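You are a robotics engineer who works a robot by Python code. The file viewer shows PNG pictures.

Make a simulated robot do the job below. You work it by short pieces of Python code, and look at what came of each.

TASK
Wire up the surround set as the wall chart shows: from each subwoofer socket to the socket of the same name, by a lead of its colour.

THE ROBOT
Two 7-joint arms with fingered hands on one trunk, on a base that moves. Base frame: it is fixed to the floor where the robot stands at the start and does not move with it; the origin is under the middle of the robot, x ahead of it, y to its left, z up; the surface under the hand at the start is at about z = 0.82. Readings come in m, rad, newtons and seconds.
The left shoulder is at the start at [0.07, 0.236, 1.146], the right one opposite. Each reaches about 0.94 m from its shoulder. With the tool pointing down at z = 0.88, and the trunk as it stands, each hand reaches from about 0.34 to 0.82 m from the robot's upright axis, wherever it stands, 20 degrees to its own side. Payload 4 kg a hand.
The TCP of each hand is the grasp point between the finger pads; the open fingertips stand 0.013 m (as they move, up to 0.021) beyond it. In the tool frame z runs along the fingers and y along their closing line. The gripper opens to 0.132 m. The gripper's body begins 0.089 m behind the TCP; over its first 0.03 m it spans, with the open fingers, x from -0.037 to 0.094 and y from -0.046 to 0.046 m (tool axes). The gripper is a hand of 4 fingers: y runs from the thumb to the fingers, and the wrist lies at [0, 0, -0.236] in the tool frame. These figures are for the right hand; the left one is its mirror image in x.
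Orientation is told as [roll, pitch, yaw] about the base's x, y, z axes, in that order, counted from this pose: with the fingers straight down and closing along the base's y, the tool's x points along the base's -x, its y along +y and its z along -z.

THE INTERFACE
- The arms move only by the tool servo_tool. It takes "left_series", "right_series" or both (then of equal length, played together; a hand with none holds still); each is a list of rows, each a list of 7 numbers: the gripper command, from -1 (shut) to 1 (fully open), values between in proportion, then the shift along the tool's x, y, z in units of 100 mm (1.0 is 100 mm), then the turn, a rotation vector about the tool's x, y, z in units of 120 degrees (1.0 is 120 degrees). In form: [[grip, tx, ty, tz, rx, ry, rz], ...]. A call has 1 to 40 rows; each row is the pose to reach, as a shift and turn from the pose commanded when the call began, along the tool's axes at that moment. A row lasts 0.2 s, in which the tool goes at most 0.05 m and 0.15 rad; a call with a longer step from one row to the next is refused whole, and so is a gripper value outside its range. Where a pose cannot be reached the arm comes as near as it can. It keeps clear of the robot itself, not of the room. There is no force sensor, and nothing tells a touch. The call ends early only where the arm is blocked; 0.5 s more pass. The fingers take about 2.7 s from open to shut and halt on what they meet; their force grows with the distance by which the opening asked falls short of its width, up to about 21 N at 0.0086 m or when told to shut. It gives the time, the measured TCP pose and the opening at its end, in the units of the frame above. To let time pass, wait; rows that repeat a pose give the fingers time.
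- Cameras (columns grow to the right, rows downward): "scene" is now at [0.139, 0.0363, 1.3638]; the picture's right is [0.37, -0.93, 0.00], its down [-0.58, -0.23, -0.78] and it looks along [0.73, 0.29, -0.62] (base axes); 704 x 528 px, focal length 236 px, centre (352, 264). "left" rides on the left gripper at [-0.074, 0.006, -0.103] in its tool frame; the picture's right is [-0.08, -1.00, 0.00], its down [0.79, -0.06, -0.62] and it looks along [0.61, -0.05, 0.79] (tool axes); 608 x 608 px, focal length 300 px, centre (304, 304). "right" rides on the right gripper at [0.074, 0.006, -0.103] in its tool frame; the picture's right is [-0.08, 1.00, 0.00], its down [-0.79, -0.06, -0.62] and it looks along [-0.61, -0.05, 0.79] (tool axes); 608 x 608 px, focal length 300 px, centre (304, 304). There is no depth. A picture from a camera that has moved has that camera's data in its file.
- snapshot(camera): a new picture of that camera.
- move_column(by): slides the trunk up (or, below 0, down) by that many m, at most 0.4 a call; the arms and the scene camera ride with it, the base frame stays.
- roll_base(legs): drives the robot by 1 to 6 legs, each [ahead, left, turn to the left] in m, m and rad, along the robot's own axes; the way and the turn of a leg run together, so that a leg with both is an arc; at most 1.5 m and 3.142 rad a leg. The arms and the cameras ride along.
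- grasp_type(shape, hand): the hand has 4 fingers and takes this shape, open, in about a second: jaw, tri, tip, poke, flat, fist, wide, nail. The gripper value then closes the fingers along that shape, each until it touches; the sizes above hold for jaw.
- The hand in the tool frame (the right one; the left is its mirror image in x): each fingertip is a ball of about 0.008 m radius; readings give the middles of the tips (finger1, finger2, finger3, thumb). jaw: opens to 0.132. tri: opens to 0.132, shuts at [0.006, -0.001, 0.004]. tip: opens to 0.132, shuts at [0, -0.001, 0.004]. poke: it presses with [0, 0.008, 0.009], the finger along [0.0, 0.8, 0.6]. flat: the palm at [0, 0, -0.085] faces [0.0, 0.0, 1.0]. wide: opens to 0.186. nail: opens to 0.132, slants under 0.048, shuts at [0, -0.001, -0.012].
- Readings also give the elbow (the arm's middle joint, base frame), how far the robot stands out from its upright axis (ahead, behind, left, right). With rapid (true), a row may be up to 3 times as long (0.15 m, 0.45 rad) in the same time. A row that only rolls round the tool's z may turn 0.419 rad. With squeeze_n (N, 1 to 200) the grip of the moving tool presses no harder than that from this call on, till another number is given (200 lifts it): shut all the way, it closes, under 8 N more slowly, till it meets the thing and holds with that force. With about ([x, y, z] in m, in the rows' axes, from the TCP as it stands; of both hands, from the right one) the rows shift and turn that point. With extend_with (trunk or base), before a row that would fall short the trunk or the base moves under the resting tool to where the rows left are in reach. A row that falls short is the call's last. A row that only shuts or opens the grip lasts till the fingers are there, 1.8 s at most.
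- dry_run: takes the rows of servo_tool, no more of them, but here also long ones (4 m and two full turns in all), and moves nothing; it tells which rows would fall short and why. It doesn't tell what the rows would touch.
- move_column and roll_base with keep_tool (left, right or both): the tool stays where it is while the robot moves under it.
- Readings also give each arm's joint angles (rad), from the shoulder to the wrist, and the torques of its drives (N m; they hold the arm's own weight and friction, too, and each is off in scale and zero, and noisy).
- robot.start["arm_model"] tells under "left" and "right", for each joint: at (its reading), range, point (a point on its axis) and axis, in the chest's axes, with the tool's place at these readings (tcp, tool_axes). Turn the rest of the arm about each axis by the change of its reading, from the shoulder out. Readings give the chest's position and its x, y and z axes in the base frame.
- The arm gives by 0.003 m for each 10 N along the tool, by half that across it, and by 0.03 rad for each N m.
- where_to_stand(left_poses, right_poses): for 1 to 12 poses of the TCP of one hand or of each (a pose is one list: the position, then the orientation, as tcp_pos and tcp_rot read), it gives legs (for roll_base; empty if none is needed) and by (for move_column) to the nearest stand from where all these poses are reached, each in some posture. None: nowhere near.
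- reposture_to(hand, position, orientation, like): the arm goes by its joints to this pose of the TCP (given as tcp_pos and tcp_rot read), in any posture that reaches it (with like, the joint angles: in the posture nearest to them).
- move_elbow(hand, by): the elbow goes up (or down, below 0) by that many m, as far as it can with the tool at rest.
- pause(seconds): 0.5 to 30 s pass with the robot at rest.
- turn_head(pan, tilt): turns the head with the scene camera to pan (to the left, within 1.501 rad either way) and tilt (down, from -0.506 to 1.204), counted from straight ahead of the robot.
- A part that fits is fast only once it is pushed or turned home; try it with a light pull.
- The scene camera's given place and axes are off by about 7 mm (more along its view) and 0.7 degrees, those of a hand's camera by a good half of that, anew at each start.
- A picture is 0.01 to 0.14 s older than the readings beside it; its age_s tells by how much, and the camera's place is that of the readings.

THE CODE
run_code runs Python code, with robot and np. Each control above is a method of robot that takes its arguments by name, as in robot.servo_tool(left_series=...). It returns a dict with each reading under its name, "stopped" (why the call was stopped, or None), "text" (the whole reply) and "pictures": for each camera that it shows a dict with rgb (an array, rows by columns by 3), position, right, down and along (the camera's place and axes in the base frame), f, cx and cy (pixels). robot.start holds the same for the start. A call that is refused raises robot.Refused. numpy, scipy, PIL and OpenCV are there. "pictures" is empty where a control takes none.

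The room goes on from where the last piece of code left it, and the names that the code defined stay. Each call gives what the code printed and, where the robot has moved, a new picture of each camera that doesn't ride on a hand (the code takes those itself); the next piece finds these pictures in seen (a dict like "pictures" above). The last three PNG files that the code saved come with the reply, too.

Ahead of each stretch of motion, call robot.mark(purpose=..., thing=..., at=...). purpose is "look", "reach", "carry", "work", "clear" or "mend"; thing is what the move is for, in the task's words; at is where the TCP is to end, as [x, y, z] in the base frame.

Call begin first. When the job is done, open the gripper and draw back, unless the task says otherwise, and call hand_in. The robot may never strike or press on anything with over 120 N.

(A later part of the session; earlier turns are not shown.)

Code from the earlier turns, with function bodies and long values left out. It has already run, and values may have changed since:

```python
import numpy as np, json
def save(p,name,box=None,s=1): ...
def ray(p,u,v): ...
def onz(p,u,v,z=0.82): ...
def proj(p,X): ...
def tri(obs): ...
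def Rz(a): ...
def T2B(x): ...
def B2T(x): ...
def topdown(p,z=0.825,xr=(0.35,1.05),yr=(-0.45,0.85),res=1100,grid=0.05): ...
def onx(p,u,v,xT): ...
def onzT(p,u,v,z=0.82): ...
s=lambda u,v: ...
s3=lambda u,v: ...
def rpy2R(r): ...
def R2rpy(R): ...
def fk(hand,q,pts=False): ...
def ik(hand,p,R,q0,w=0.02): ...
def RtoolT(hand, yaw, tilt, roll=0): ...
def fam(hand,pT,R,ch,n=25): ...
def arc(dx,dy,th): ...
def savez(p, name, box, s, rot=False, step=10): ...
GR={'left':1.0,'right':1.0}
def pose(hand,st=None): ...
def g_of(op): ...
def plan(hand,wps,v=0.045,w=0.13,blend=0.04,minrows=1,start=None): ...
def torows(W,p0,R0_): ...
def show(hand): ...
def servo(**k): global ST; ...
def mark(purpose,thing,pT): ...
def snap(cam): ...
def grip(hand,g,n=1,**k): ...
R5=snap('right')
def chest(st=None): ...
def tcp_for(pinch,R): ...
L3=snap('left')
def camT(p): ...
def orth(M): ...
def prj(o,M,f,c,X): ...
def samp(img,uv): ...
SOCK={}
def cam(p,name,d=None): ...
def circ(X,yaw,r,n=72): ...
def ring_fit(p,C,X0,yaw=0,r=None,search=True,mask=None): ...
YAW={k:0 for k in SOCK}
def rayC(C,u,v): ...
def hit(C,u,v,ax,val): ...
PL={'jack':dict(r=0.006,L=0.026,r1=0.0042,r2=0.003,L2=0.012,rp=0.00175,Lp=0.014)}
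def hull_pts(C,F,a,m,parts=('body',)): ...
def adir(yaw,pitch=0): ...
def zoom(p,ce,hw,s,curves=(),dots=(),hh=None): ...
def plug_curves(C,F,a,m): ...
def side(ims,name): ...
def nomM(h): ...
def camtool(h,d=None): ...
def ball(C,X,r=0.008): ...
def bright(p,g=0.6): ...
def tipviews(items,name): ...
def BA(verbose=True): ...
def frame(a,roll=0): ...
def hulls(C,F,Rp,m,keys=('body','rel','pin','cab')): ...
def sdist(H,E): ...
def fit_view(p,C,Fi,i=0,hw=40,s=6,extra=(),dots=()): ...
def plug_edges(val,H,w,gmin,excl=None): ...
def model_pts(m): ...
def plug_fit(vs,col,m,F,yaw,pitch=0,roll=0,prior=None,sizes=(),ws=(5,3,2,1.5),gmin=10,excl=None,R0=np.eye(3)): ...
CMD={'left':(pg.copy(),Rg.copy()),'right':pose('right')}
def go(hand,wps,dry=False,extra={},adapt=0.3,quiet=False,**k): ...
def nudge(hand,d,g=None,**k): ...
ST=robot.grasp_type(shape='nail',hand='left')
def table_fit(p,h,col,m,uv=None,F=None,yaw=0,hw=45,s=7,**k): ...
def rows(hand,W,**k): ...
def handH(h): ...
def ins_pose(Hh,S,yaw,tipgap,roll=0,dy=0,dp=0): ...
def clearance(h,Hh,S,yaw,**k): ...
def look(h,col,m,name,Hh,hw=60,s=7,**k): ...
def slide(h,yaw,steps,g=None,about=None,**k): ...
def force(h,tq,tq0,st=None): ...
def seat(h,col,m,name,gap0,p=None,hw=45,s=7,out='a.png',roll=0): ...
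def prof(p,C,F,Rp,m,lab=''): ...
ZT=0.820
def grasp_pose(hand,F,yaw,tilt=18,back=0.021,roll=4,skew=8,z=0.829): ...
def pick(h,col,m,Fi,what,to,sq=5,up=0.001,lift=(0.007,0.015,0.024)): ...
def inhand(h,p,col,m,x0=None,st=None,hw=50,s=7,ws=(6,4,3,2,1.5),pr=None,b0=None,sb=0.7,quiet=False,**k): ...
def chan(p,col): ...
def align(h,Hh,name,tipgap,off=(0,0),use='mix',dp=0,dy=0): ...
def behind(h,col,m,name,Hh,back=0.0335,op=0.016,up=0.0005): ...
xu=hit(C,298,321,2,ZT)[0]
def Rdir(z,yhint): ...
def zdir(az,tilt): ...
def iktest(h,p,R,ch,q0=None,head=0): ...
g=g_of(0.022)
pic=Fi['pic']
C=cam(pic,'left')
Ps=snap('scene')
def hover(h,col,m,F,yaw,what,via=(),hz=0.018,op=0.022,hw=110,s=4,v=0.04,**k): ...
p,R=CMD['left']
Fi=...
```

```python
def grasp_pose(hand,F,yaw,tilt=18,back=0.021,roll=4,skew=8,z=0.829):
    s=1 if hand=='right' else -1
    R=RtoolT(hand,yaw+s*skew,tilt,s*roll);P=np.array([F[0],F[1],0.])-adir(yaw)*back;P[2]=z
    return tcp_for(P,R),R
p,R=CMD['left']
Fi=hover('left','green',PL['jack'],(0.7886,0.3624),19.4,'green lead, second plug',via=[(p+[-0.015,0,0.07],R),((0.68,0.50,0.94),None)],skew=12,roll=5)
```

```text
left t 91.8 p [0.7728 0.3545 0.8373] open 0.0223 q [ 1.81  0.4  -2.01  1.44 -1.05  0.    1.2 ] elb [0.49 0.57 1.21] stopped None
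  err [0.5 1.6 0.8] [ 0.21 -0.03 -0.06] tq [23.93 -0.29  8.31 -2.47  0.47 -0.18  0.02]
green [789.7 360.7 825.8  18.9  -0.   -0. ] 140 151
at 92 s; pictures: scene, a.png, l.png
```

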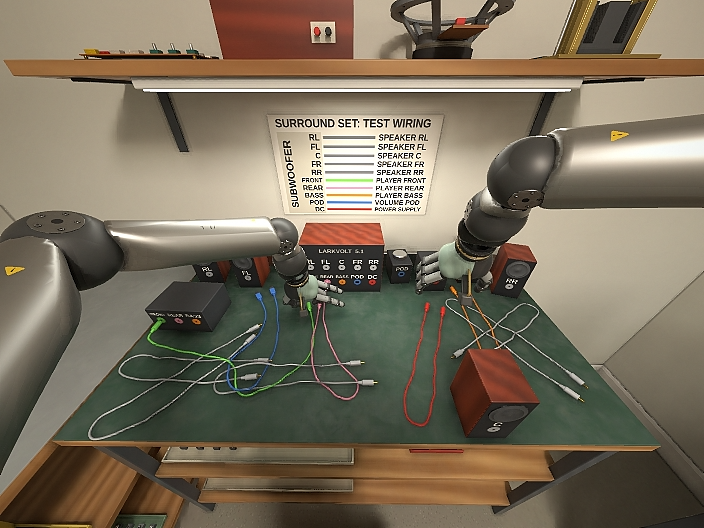

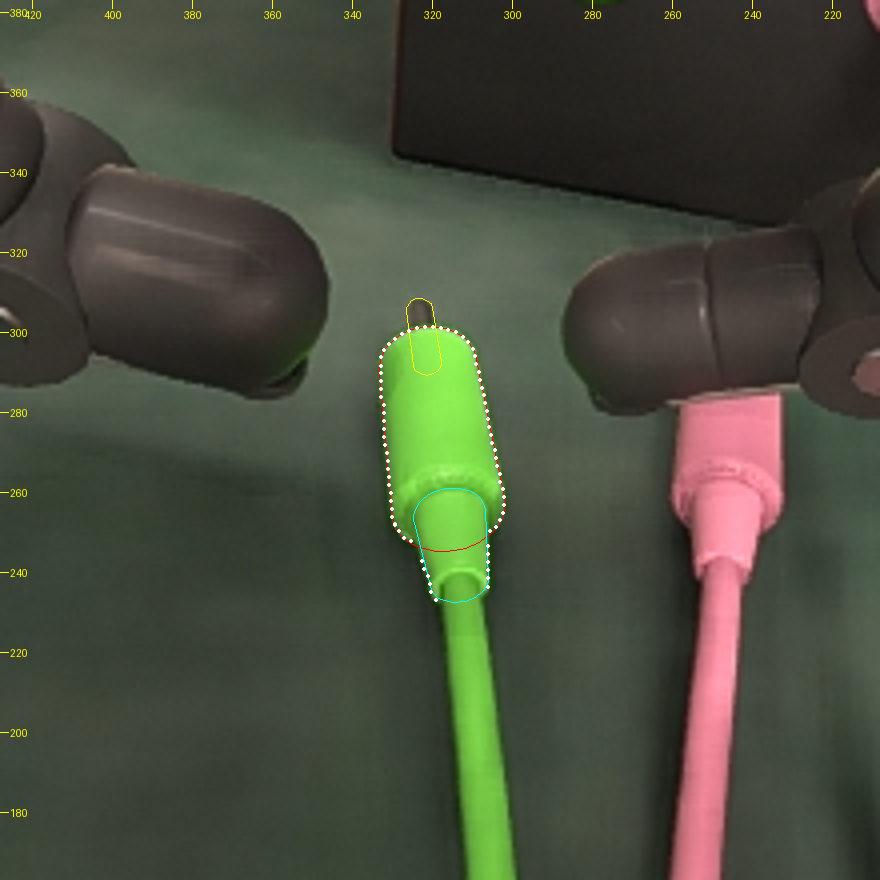

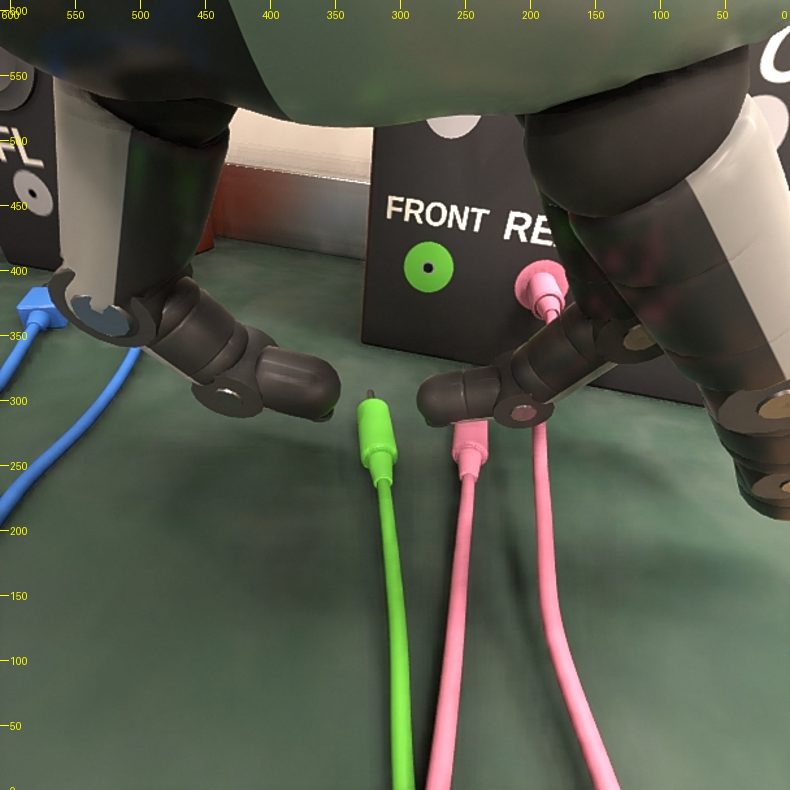

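```python
def down(h,Fi,op=None,shift=0,**k):
    p=Fi['pic'];C=cam(p,h);o,M,f,c=camtool(h);Rw=C[1].T@M;pw=C[0]-Rw@o
    yaw=Fi['x'][3];pg,Rg=grasp_pose(h,Fi['F']+frame(adir(yaw))[:,1]*shift,yaw,**k)
    e=CMD[h][0]-pw;pg=pg+np.r_[e[:2],0.5*e[2]]
    g=None if op is None else g_of(op)
    go(h,[(pg+[0,0,0.012],Rg,g),(pg,Rg)],v=0.007,w=0.07,blend=0.004,adapt=0,quiet=True)
    print('  tips z',(pose(h)[0]+np.array(ST[h+'_fingertips'])@pose(h)[1].T)[:,2].round(4))
down('left',Fi,op=0.018,shift=0.002,skew=14,roll=5.5)
Lx=snap('left');zoom(Lx,(305,300),110,4).save('b.png')
Fi=table_fit(Lx,'left','green',PL['jack'],F=Fi['F'],yaw=Fi['x'][3])
Hh=pick('left','green',PL['jack'],Fi,'green lead to subwoofer FRONT',(0.825,0.353,0.856))
```

```text
err [-0.3  0.4  2. ] [0.08 0.16 0.15] tq [20.83 -1.31  7.58 -2.56  0.62 -0.06 -0.03]
  tips z [0.8346 0.8325 0.846  0.8297]
green [789.1 359.9 825.5  19.1  -0.    0. ] 126 152
t 95.1 err [-0.3 -0.1  0.8] [-0.19  0.19  0.06] open 0.0077 [ 0.0002  0.0101 -0.0122  0.0004 -0.0136 -0.0134] tq [22.49  0.25  7.88 -2.01  0.06 -0.21 -0.05]
inhand [ 19.4   3.4   0.8   5.2 -17.   -0. ] b 21.9 tips off [0.1 5.9] 66 78 sd [0.92 0.12 0.85 0.16 1.24]
inhand [ 19.6   3.4   0.6   5.2 -16.6  -0. ] b 22.1 tips off [0.1 6.2] 68 80 sd [0.89 0.12 0.83 0.15 1.21]
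inhand [ 19.7   3.4   0.6   5.2 -16.5  -0. ] b 22.1 tips off [0.1 6.2] 68 80 sd [0.9  0.12 0.83 0.15 1.21]
  on table: z 0.8261 pitch 0.8
t 96.3 err [ 0.4 -0.9  0.5] [0.03 0.16 0.02] open 0.0066 [-0.0004  0.01   -0.0117  0.0004 -0.0136 -0.0134] tq [23.65 -1.22  8.83 -2.89  0.42 -0.28  0.08]
inhand [ 19.3   3.4   1.    4.9 -15.5  -0. ] b 21.5 tips off [0.1 6. ] 71 79 sd [0.69 0.09 0.65 0.15 0.95]
at 96 s; pictures: scene, b.png, a.png
```

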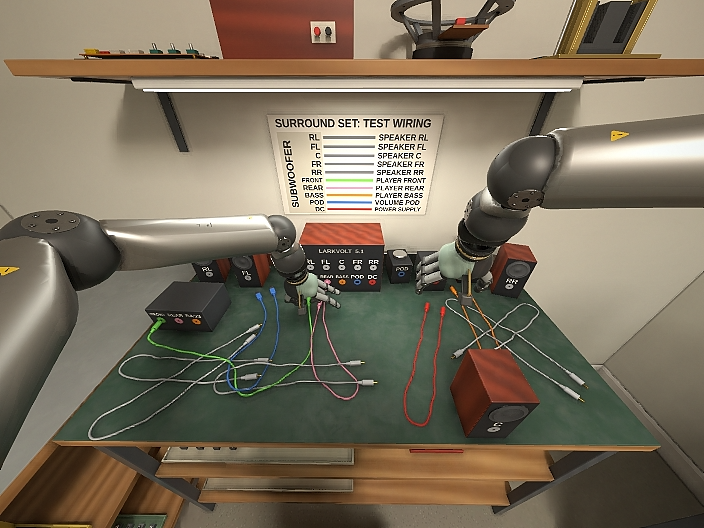

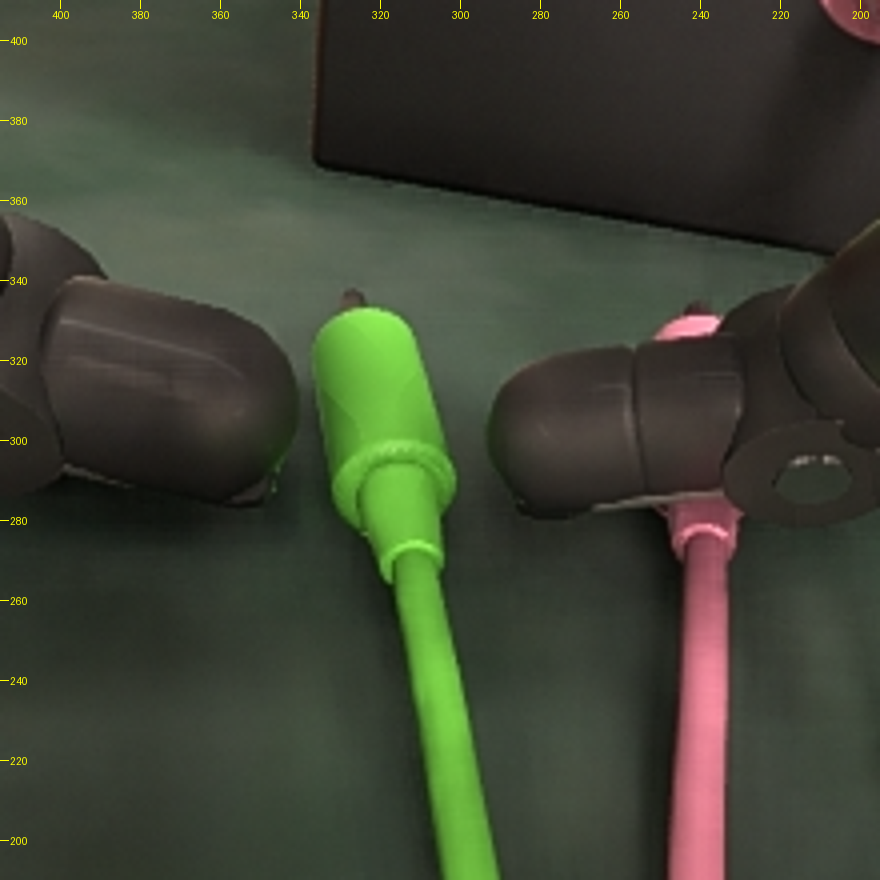

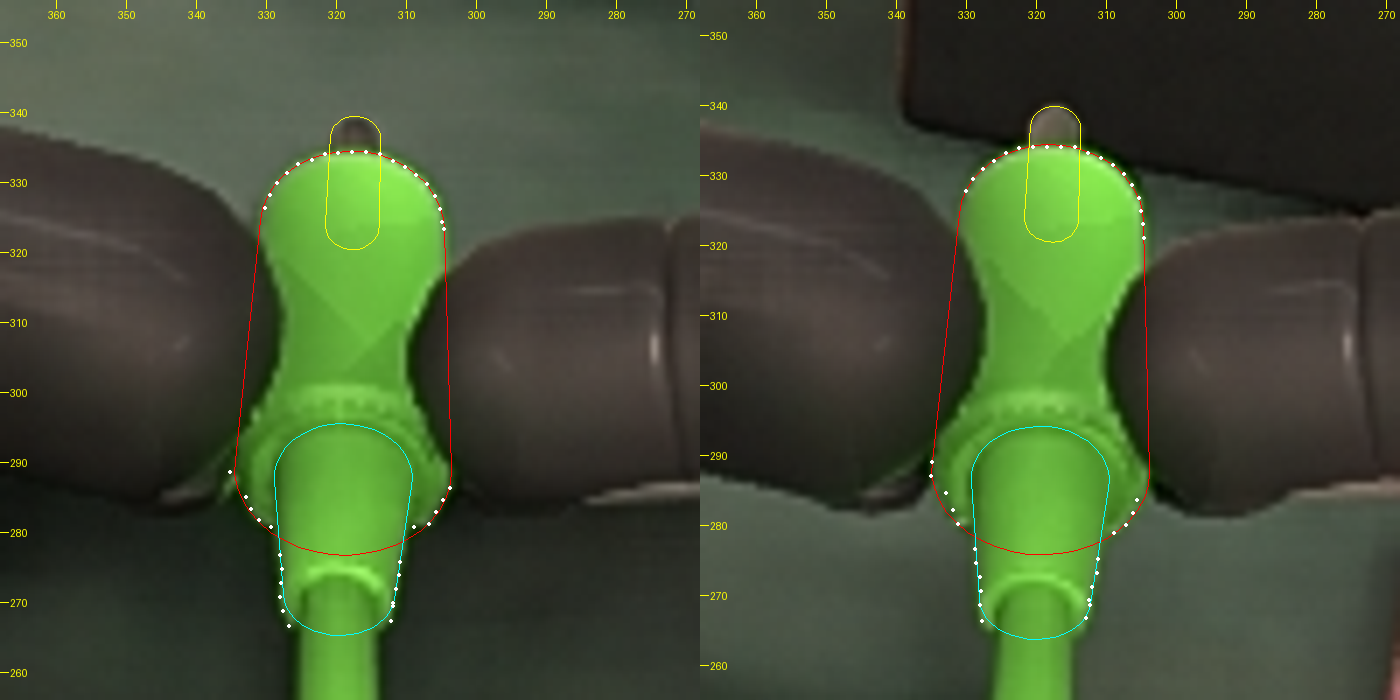

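```python
def approach(h,col,m,name,Hh,via=(),gap=0.007,roll=-7,v=0.03,sq=8,b0=None,lead=(0.02,0.0,0.006),dp=0,**k):
    p1,R1_=ins_pose(Hh,SOCK[name],YAW[name],gap,roll=roll,dp=dp);Sx=frame(adir(YAW[name]))
    wp=[(w[0],R1_ if w[1] is None else w[1]) for w in via]+[(p1+Sx@np.array([-lead[0],lead[1],lead[2]]),R1_),(p1,R1_)]
    go(h,wp,v=v,blend=0.045,extra=dict(squeeze_n=sq),**k)
    pc=snap(h);best=None
    for dpp in (0,4,8,13):
        a0=adir(Hh['x'][3],Hh['x'][4]);a1=adir(Hh['x'][3],Hh['x'][4]+dpp);x0=Hh['x'].copy();x0[:3]+=(a1-a0)*21;x0[4]+=dpp
        try: Hn=inhand(h,pc,col,m,x0,quiet=True)
        except Exception as e: continue
        if best is None or Hn['n']>best['n']: best=Hn
    return look(h,col,m,name,best,b0=b0,sb=1.2)
Hh=approach('left','green',PL['jack'],'sFRONT',Hh,roll=-8,v=0.018,b0=Hh['b'])
```

```text
left t 98.1 p [0.8142 0.3515 0.8598] open 0.0056 q [ 1.81  0.35 -2.02  1.2  -1.02  0.22  0.86] elb [0.49 0.55 1.22] stopped None
  err [1.8 0.9 0.8] [-0.23 -0.2   0.23] tq [24.96 -0.07  8.58 -3.23  0.67 -0.13  0.07]
inhand [ 19.4   3.    0.7   4.2 -14.9   0. ] b 21.6 tips off [0.3 5.8] 77 84 sd [0.62 0.08 0.57 0.14 0.88]
ring [0.8506 0.3526 0.8649] share 0.78 | tip->hole by size [ 5.8 -0.4 -0.8] by plane [ 6.1 -0.4 -0.9] plug yaw/pitch [-0.3  0.7]
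at 98 s; pictures: scene, a.png
```

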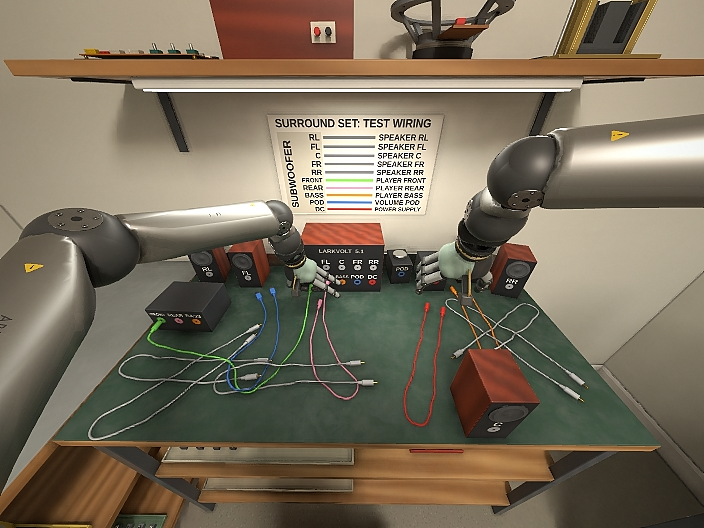

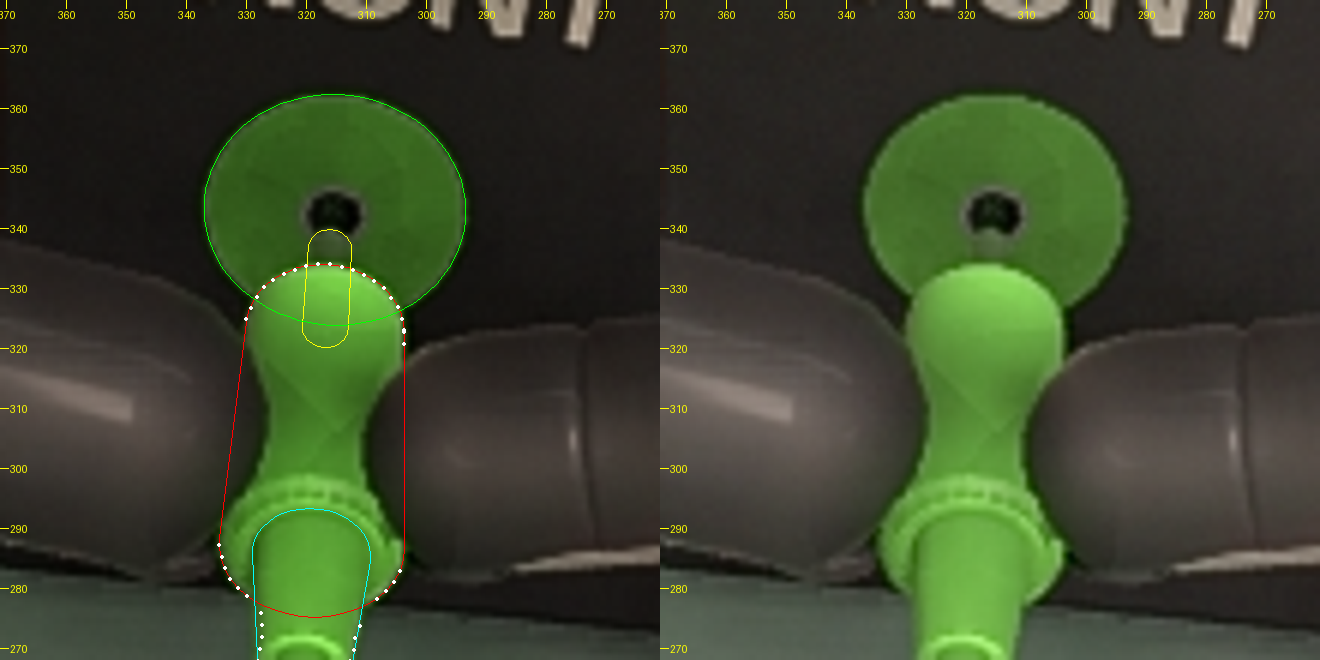

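```python
def enter(h,col,m,name,Hh,depth=0.0055,what='',off=(0,0)):
    a=adir(YAW[name]);gap=(Hh['X']-Hh['tip'])@a
    p1,R1_=align(h,Hh,name,min(gap-0.001,0.003),use='size',off=off);p2,_=align(h,Hh,name,-depth,use='size',off=off)
    mark('work',what,p2+a*0.009);tq=np.array(ST[h+'_joint torques'])
    W=plan(h,[(p1,R1_)],start=CMD[h],v=0.006,w=0.04)+[(p1+(p2-p1)*t,R1_,-1) for t in (0.25,0.5,0.75,1)]
    rows(h,W);print('  force',force(h,ST[h+'_joint torques'],tq))
    pc=snap(h);best=None
    for db,dpp in ((0,0),(2,3),(4,5)):
        a0=adir(Hh['x'][3],Hh['x'][4]);x0=Hh['x'].copy();x0[:3]-=a0*db;x0[4]+=dpp
        try: Hn=inhand(h,pc,col,m,x0,quiet=True)
        except Exception as e: continue
        if best is None or Hn['n']>best['n']: best=Hn
    return look(h,col,m,name,best)
def push(h,col,m,name,Hb,over=0.0075,rise=0.0037,home=0.0343,part=None,sq=200):
    """close on the tail behind the body, bring it onto the socket's axis, press home"""
    a=adir(YAW[name]);Sx=frame(a);p,R=CMD[h];gap=(Hb['X']-Hb['Fw'])@a
    mid=Sx.T@(Hb['mid']-Hb['X']);tail=Sx.T@(Hb['tail']-Hb['X']);tq=np.array(ST[h+'_joint torques']);TQ[h]=tq
    c=np.array([min(mid[0],-(gap+home-0.0003)),0.5*tail[1],tail[2]+0.001]);pos=lambda q:p+Sx@(np.array(q)-mid)
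    W=[(pos(c),R,GR[h])] if np.linalg.norm(c-mid)>0.001 else []
    W+=[(pos(c),R,-1),(pos([c[0]+0.0005,0,(c[2]+rise)/2]),R,-1),(pos([c[0]+0.002,0,rise-0.0007]),R,-1)]
    xe=-home+over if part is None else c[0]+part;n=max(2,int(np.ceil((xe-c[0]-0.002)/0.0028)))
    W+=[(pos([c[0]+0.002+(xe-c[0]-0.002)*(i+1)/n,0,rise]),R,-1) for i in range(n)]
    rows(h,W,squeeze_n=sq);print('  force',force(h,ST[h+'_joint torques'],tq))
    return seat(h,col,m,name,0.002,out='b.png')
TQ={}
Hh=enter('left','green',PL['jack'],'sFRONT',Hh,what='green plug into subwoofer FRONT')
assert (Hh['X']-Hh['tip'])[0]<-0.001
Hb=behind('left','green',PL['jack'],'sFRONT',Hh,back=0.0345,op=0.014,up=0.001)
```

```text
t 100.0 err [ 0.2 -0.4  0.5] [-0.13 -0.18  0.  ] open 0.006 [-0.0004  0.01   -0.0117  0.0002 -0.0137 -0.0121] tq [26.07 -0.6   8.06 -3.68  1.24 -0.51  0.04]
  force [ 2.7 -0.5 -0.8]
inhand [ 18.1   3.1   0.8   4.3 -14.6  -0. ] b 20.4 tips off [0.1 6.1] 78 86 sd [0.59 0.09 0.56 0.16 0.9 ]
ring [0.8511 0.3528 0.8656] share 0.64 | tip->hole by size [-3.  -0.2  0. ] by plane [-3.2 -0.1  0.1] plug yaw/pitch [-0.1  0.5]
t 103.5 err [ 0.6 -0.3 -0.1] [-0.07 -0.01 -0.21] open 0.0137 [-0.0001  0.0143 -0.0102 -0.0004 -0.0176 -0.0123] tq [25.3  -0.8   8.08 -3.7   0.49  0.01 -0.02]
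inhand [31.2  3.8  2.1  5.1 -9.2 -0. ] b 32.5 tips off [0.6 4. ] 143 149 sd [0.34 0.05 0.29 0.11 0.5 ]
ring [0.8506 0.3535 0.8654] share 0.76 | tip->hole by size [-2.9 -0.  -0. ] by plane [-2.6 -0.1 -0.2] plug yaw/pitch [1.3 5.8]
tips rel. socket [-42.9   0.2  -0.7] tail rel. socket [-42.4  -1.   -4.5] gap 10.0
at 104 s; pictures: scene, a.png
```

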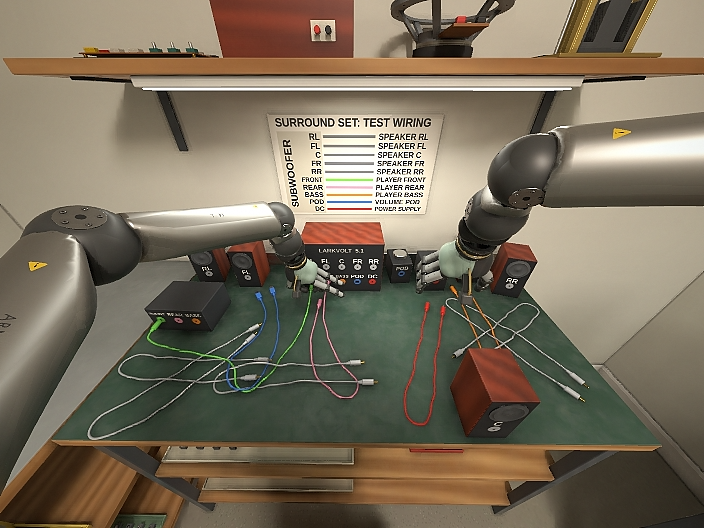

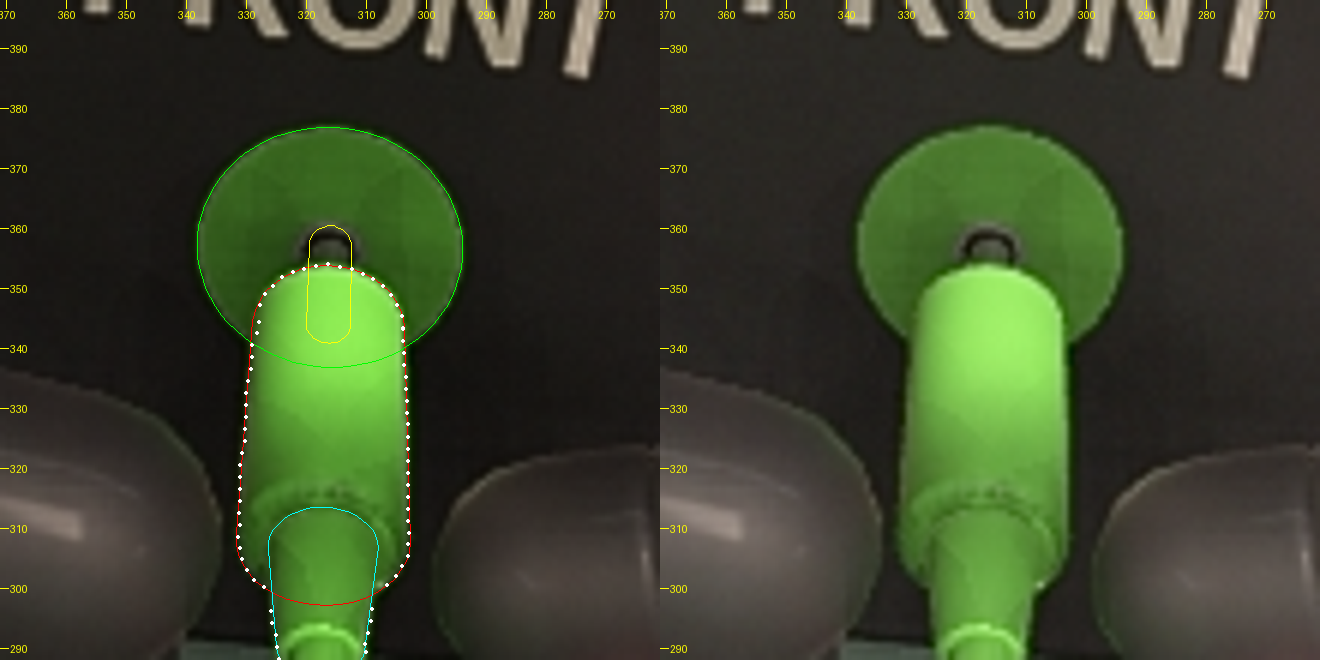

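```python
Fi=push('left','green',PL['jack'],'sFRONT',Hb)
prof(Fi['pic'],cam(Fi['pic'],'left'),Fi['F'],Fi['R'],PL['jack'],'now')
```

```text
t 106.6 err [-5.6  1.3 -1.7] [ 0.05  0.16 -0.12] open 0.0 [ 0.0008  0.0074 -0.0108  0.0006 -0.01   -0.0133] tq [29.73  0.06  9.5  -7.66  3.56 -2.33  0.  ]
  force [14.5 -2.  -0.2]
gap -0.5 mm yaw/pitch [0.5 0. ] 54 61 ring moved [-1.1 -0.6 -1.4] share 0.68 tips [-33.9   0.4   3.7]
now rim at -4.5 -10.0:88 -9.5:87 -9.0:87 -8.5:86 -8.0:86 -7.5:86 -7.0:87 -6.5:87 -6.0:89 -5.5:90 -5.0:88 -4.5:84 -4.0:86 -3.5:89 -3.0:83 -2.5:74 -2.0:69 -1.5:66 -1.0:62 -0.5:56 0.0:53 0.5:52 1.0:55 1.5:59 2.0:59 2.5:58 3.0:57 3.5:57 4.0:56 4.5:54 5.0:52 5.5:49 6.0:45
at 107 s; pictures: scene, b.png
```

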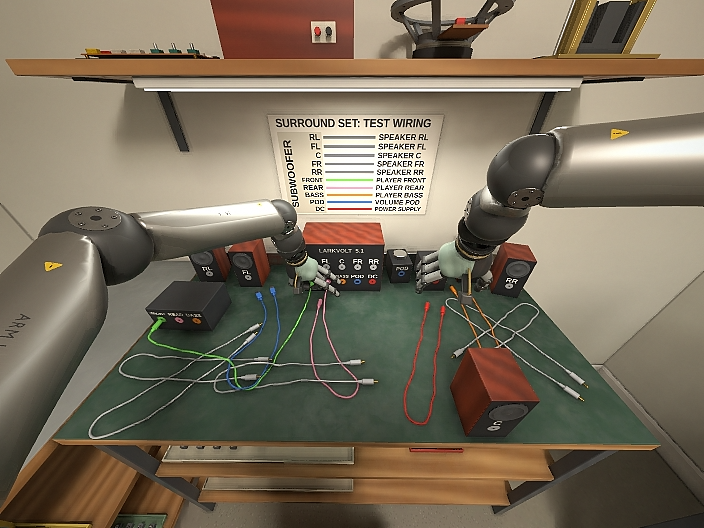

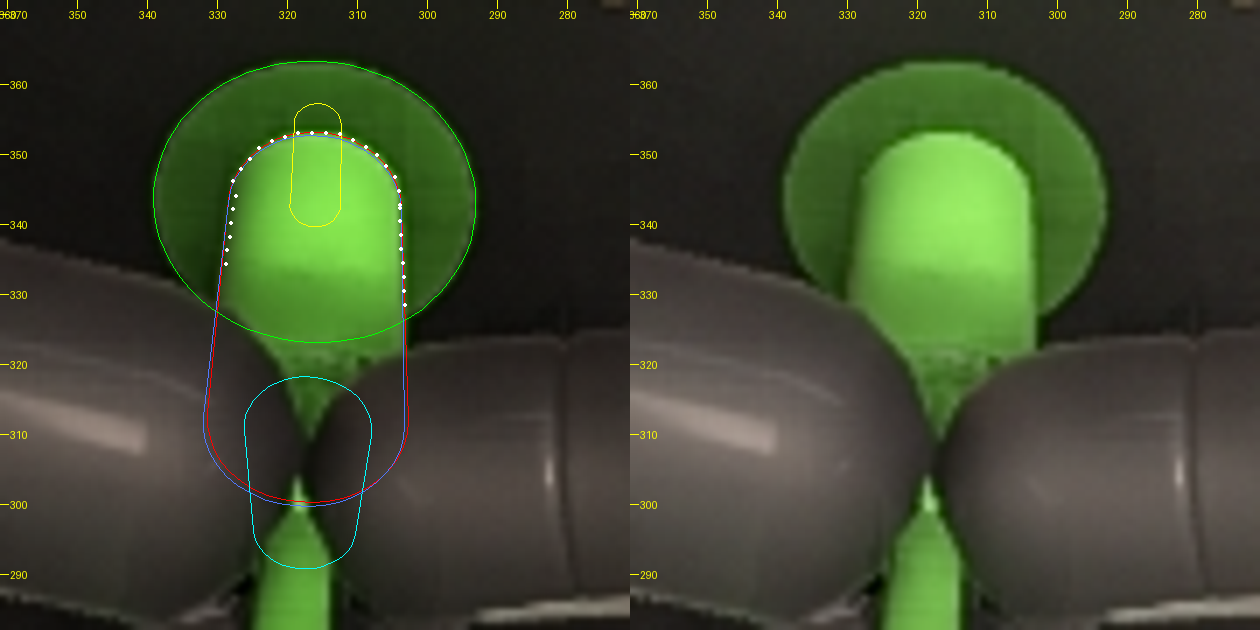

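```python
def release(h,col,m,name,pull=0.001,op=0.02,back=0.004,up=0.0):
    a=adir(YAW[name]);p,R=CMD[h];e=pose(h)[0]-p;f=force(h,ST[h+'_joint torques'],TQ[h])@a
    d=max(0.0,0.5*(-e@a)+0.5*0.00042*f);q=p-a*d+[0,0,-0.001]
    rows(h,[(p-a*d*0.6+[0,0,-0.0005],R,-1),(q-a*pull,R,-1)]);print('  pull force',force(h,ST[h+'_joint torques'],TQ[h]))
    mark('clear','plug in '+name,q-a*0.02+[0,0,0.03])
    rows(h,[(q-a*pull,R,g_of(op)),(q-a*(pull+back)+[0,0,up],R,g_of(op))])
    return seat(h,col,m,name,0.0,out='b.png')
Fi=release('left','green',PL['jack'],'sFRONT')
savez(Fi['pic'],'l.png',(0,0,608,608),1.5,True,50)
```

```text
t 110.9 err [ 0.9  0.9 -0.7] [-0.06  0.16 -0.04] open 0.0 [ 0.0008  0.0074 -0.0108  0.0006 -0.01   -0.0133] tq [26.58 -1.66  8.41 -3.71  1.03  0.04  0.05]
  pull force [ 0.8 -1.3  0.7]
t 112.5 err [-0.6 -0.4 -1. ] [ 0.04  0.1  -0.01] open 0.0205 [ 0.0005  0.018  -0.0108  0.     -0.0203 -0.0124] tq [24.97 -0.83  7.63 -3.86  0.56  0.03 -0.04]
gap -0.8 mm yaw/pitch [ 0.9 -0.4] 113 128 ring moved [0.3 0.1 0.2] share 0.74 tips [-38.2  -0.4   2.2]
at 112 s; pictures: scene, b.png, l.png
```

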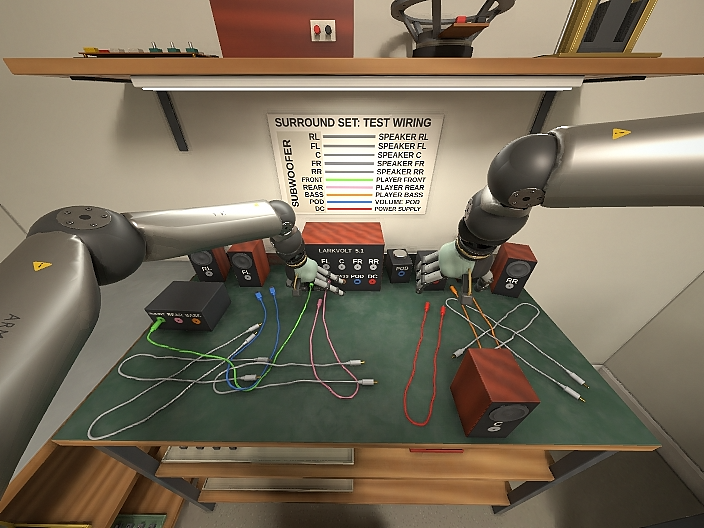

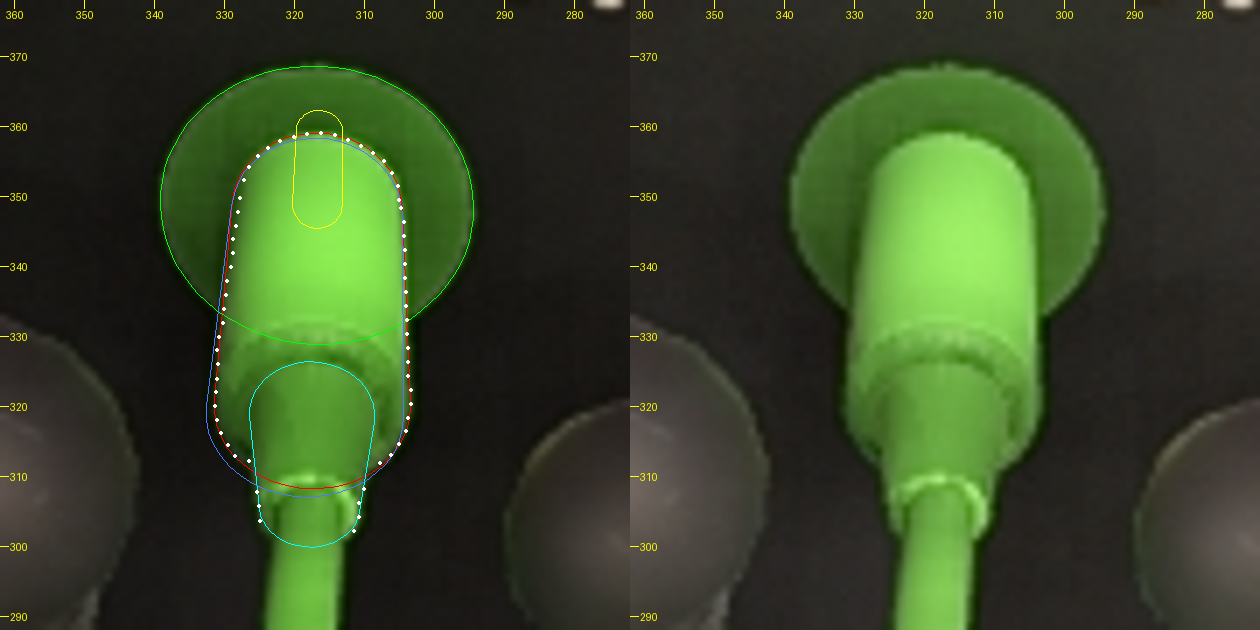

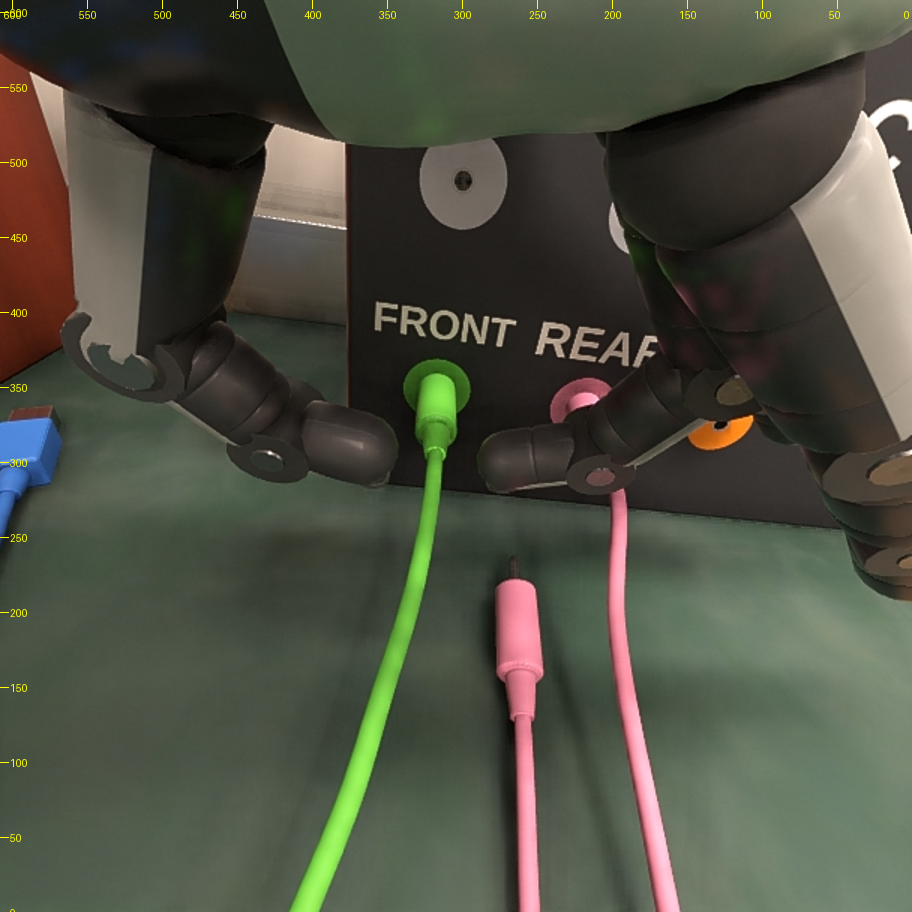

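```python
pc=Fi['pic'];Fi=table_fit(pc,'left','pink',PL['jack'],uv=(264.5,212),yaw=0);Fi['pic']=pc
def down(h,Fi,op=None,shift=0,via=(),what=None,v=0.007,**k):
    p=Fi['pic'];C=cam(p,h);o,M,f,c=camtool(h);Rw=C[1].T@M;pw=C[0]-Rw@o
    yaw=Fi['x'][3];pg,Rg=grasp_pose(h,Fi['F']+frame(adir(yaw))[:,1]*shift,yaw,**k)
    e=CMD[h][0]-pw;pg=pg+np.r_[e[:2],0.5*e[2]]
    g=None if op is None else g_of(op)
    if what: mark('reach',what,pg)
    wp=[(w[0],Rg if w[1] is None else w[1],g) for w in via]+([(pg+[0,0,0.045],Rg,g)] if len(via) else [(pg+[0,0,0.012],Rg,g)])+[(pg,Rg)]
    go(h,wp,v=v,w=0.09,blend=0.02 if len(via) else 0.004,adapt=0,quiet=True)
    print('  tips z',(pose(h)[0]+np.array(ST[h+'_fingertips'])@pose(h)[1].T)[:,2].round(4))
p,R=CMD['left']
down('left',Fi,op=0.021,via=[(p+[-0.015,-0.003,0.018],R)],what='pink lead, second plug',v=0.015,skew=6,roll=4.5)
Lx=snap('left');Fi=table_fit(Lx,'left','pink',PL['jack'],F=Fi['F'],yaw=Fi['x'][3]);savez(Lx,'l.png',(0,0,608,608),1.5,True,50)
```

```text
pink [803.9 323.5 826.1  -3.8  -0.   -0. ] 198 206
  err [ 2.  -0.8  3.2] [ 0.06 -0.17  0.04] tq [19.7  -1.06  5.99 -1.73  0.    0.34  0.06]
  tips z [0.8343 0.8346 0.8484 0.8329]
pink [806.8 323.8 826.3  -7.8   0.1  -0. ] 143 148
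at 115 s; pictures: scene, l.png
```

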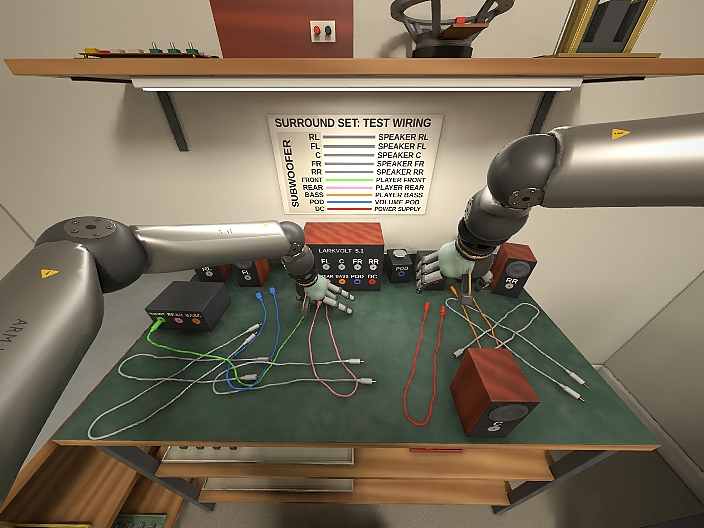

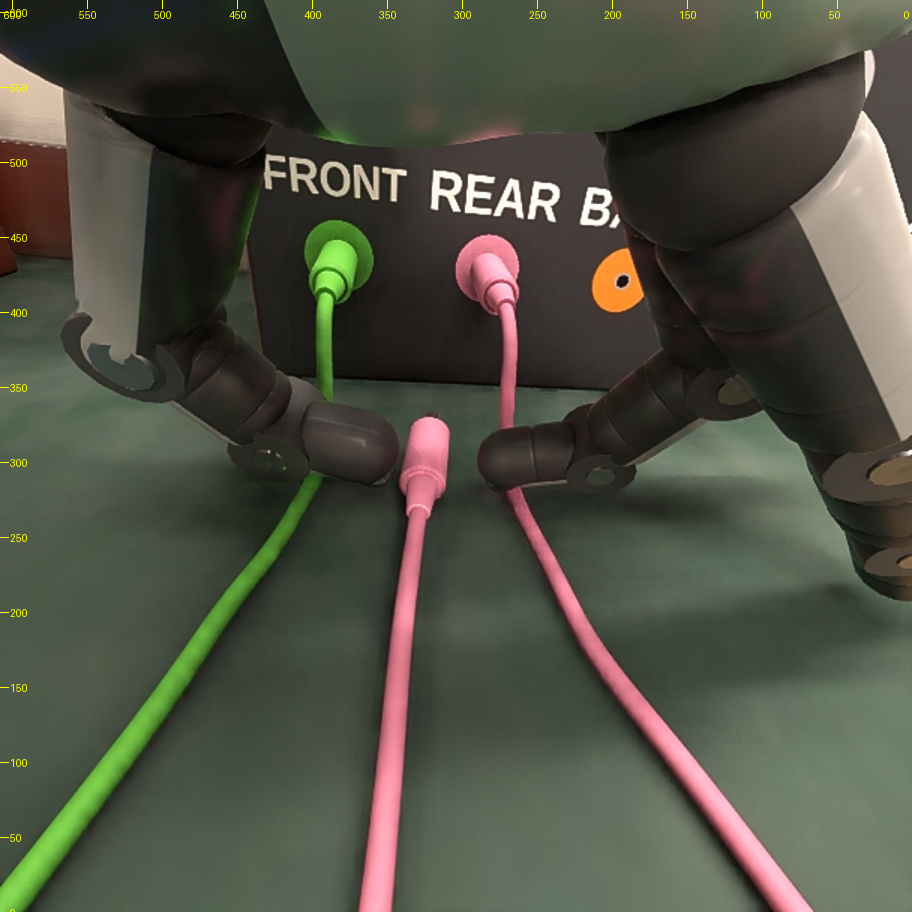

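```python
p,R=CMD['left']
rows('left',[(p,R,-1),(p,R,-1)],squeeze_n=5)
Lx=snap('left');zoom(bright(Lx,.8),(315,305),90,5).save('b.png')
H0=inhand('left',Lx,'pink',PL['jack'],np.array([20,3.8,0,3,-18,0.]));H0['im'].save('a.png')
print((pose('left')[0]+np.array(ST['left_fingertips'])@pose('left')[1].T)[:,2].round(4))
```

```text
t 116.3 err [ 1.4 -1.4  2.6] [-0.24  0.04 -0.18] open 0.0067 [ 0.0007  0.0095 -0.0121  0.0005 -0.0135 -0.0126] tq [20.03  0.09  6.05 -2.27 -0.1   0.06 -0.08]
inhand [ 17.3   2.    0.2   1.  -19.1   0. ] b 20.0 tips off [0.3 6. ] 71 77 sd [0.66 0.1  0.64 0.19 0.86]
[0.8262 0.8339 0.8381 0.8324]
at 116 s; pictures: scene, b.png, a.png
```

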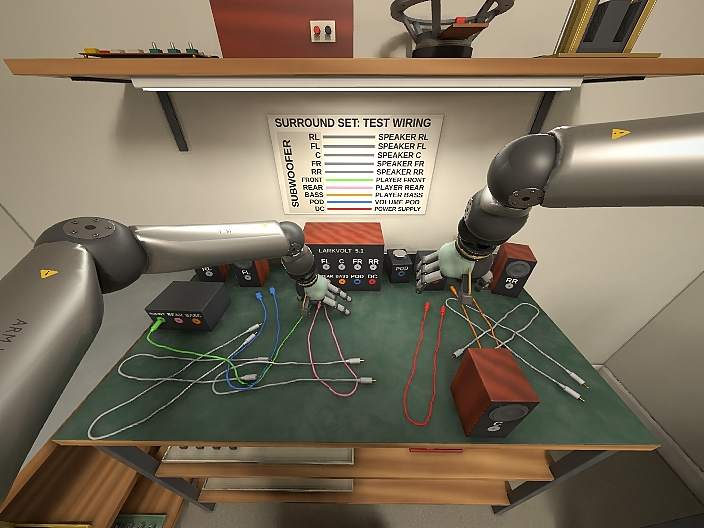

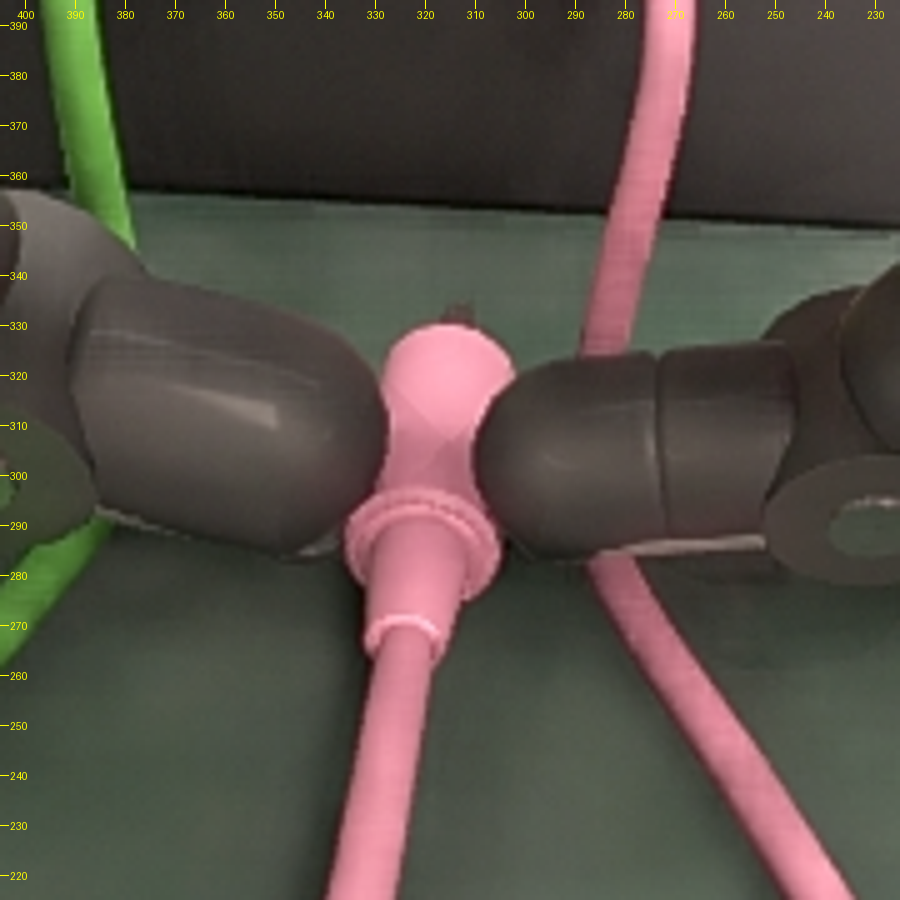

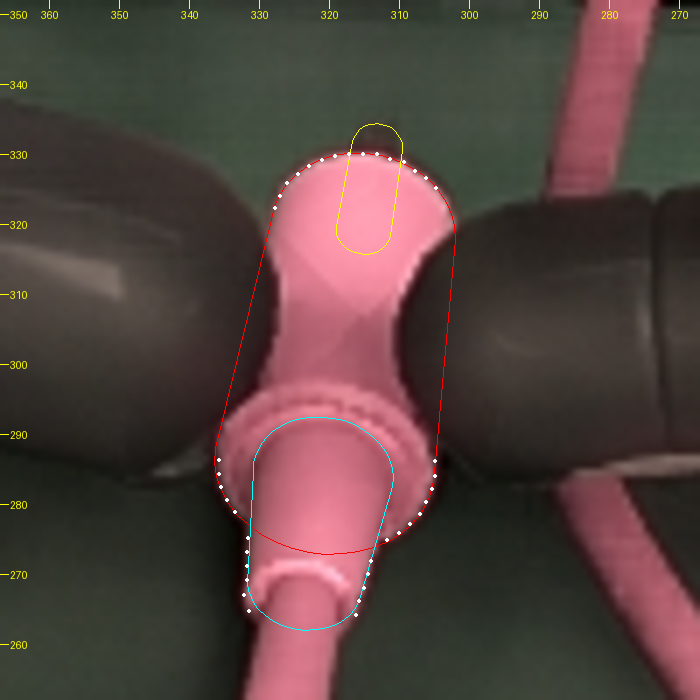

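```python
mark('carry','pink lead to player REAR',(0.65,0.698,0.858))
p,R=CMD['left'];rows('left',[(p+[0,0,z],R,-1) for z in (0.006,0.014,0.024,0.034)])
Hh=inhand('left',snap('left'),'pink',PL['jack'],H0['x']);Hh['im'].save('b.png')
assert Hh['n']>45
SOCK['pFRONT']=np.array([0.6825,0.7472,0.865]);SOCK['pREAR']=np.array([0.680,0.6973,0.865]);SOCK['pBASS']=np.array([0.6775,0.6474,0.865]);YAW.update(pFRONT=-2.9,pREAR=-2.9,pBASS=-2.9)
p,R=CMD['left']
Hh=approach('left','pink',PL['jack'],'pREAR',Hh,via=[(p+[-0.03,0.0,0.035],R),((0.62,0.50,0.905),None),((0.605,0.67,0.9),None)],gap=0.011,roll=2,v=0.035,dp=-3,b0=Hh['b'])
C=cam(Hh['pic'],'left');savez(Hh['pic'],'l.png',(0,0,608,608),1.5,True,50)
```

```text
t 117.7 err [-0.6 -0.8  0.6] [-0.04  0.25 -0.13] open 0.0068 [-0.0001  0.0096 -0.0106  0.0005 -0.0135 -0.0126] tq [24.1  -0.1   8.4  -3.    0.54 -0.09 -0.02]
inhand [ 18.8   2.1  -1.    0.7 -16.4   0. ] b 21.5 tips off [0.1 6.8] 68 78 sd [0.61 0.09 0.58 0.18 0.87]
left t 121.8 p [0.6375 0.6966 0.8627] open 0.0052 q [ 2.14  1.21 -2.24  1.72 -1.22  0.04  0.4 ] elb [0.29 0.77 1.21] stopped None
  err [ 0.1 -1.1  0.5] [-0.15  0.12  0.05] tq [15.55 -8.67  9.44 -1.88  0.33 -0.13  0.05]
inhand [ 18.3   1.6  -0.3   0.3 -15.3   0. ] b 20.7 tips off [0.1 6.9] 80 82 sd [0.5  0.08 0.48 0.18 0.76]
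ring [0.6797 0.6961 0.8662] share 0.86 | tip->hole by size [12.   0.3 -0.7] by plane [12.2  0.3 -0.8] plug yaw/pitch [-0.4 -1.9]
at 122 s; pictures: scene, b.png, a.png, l.png
```

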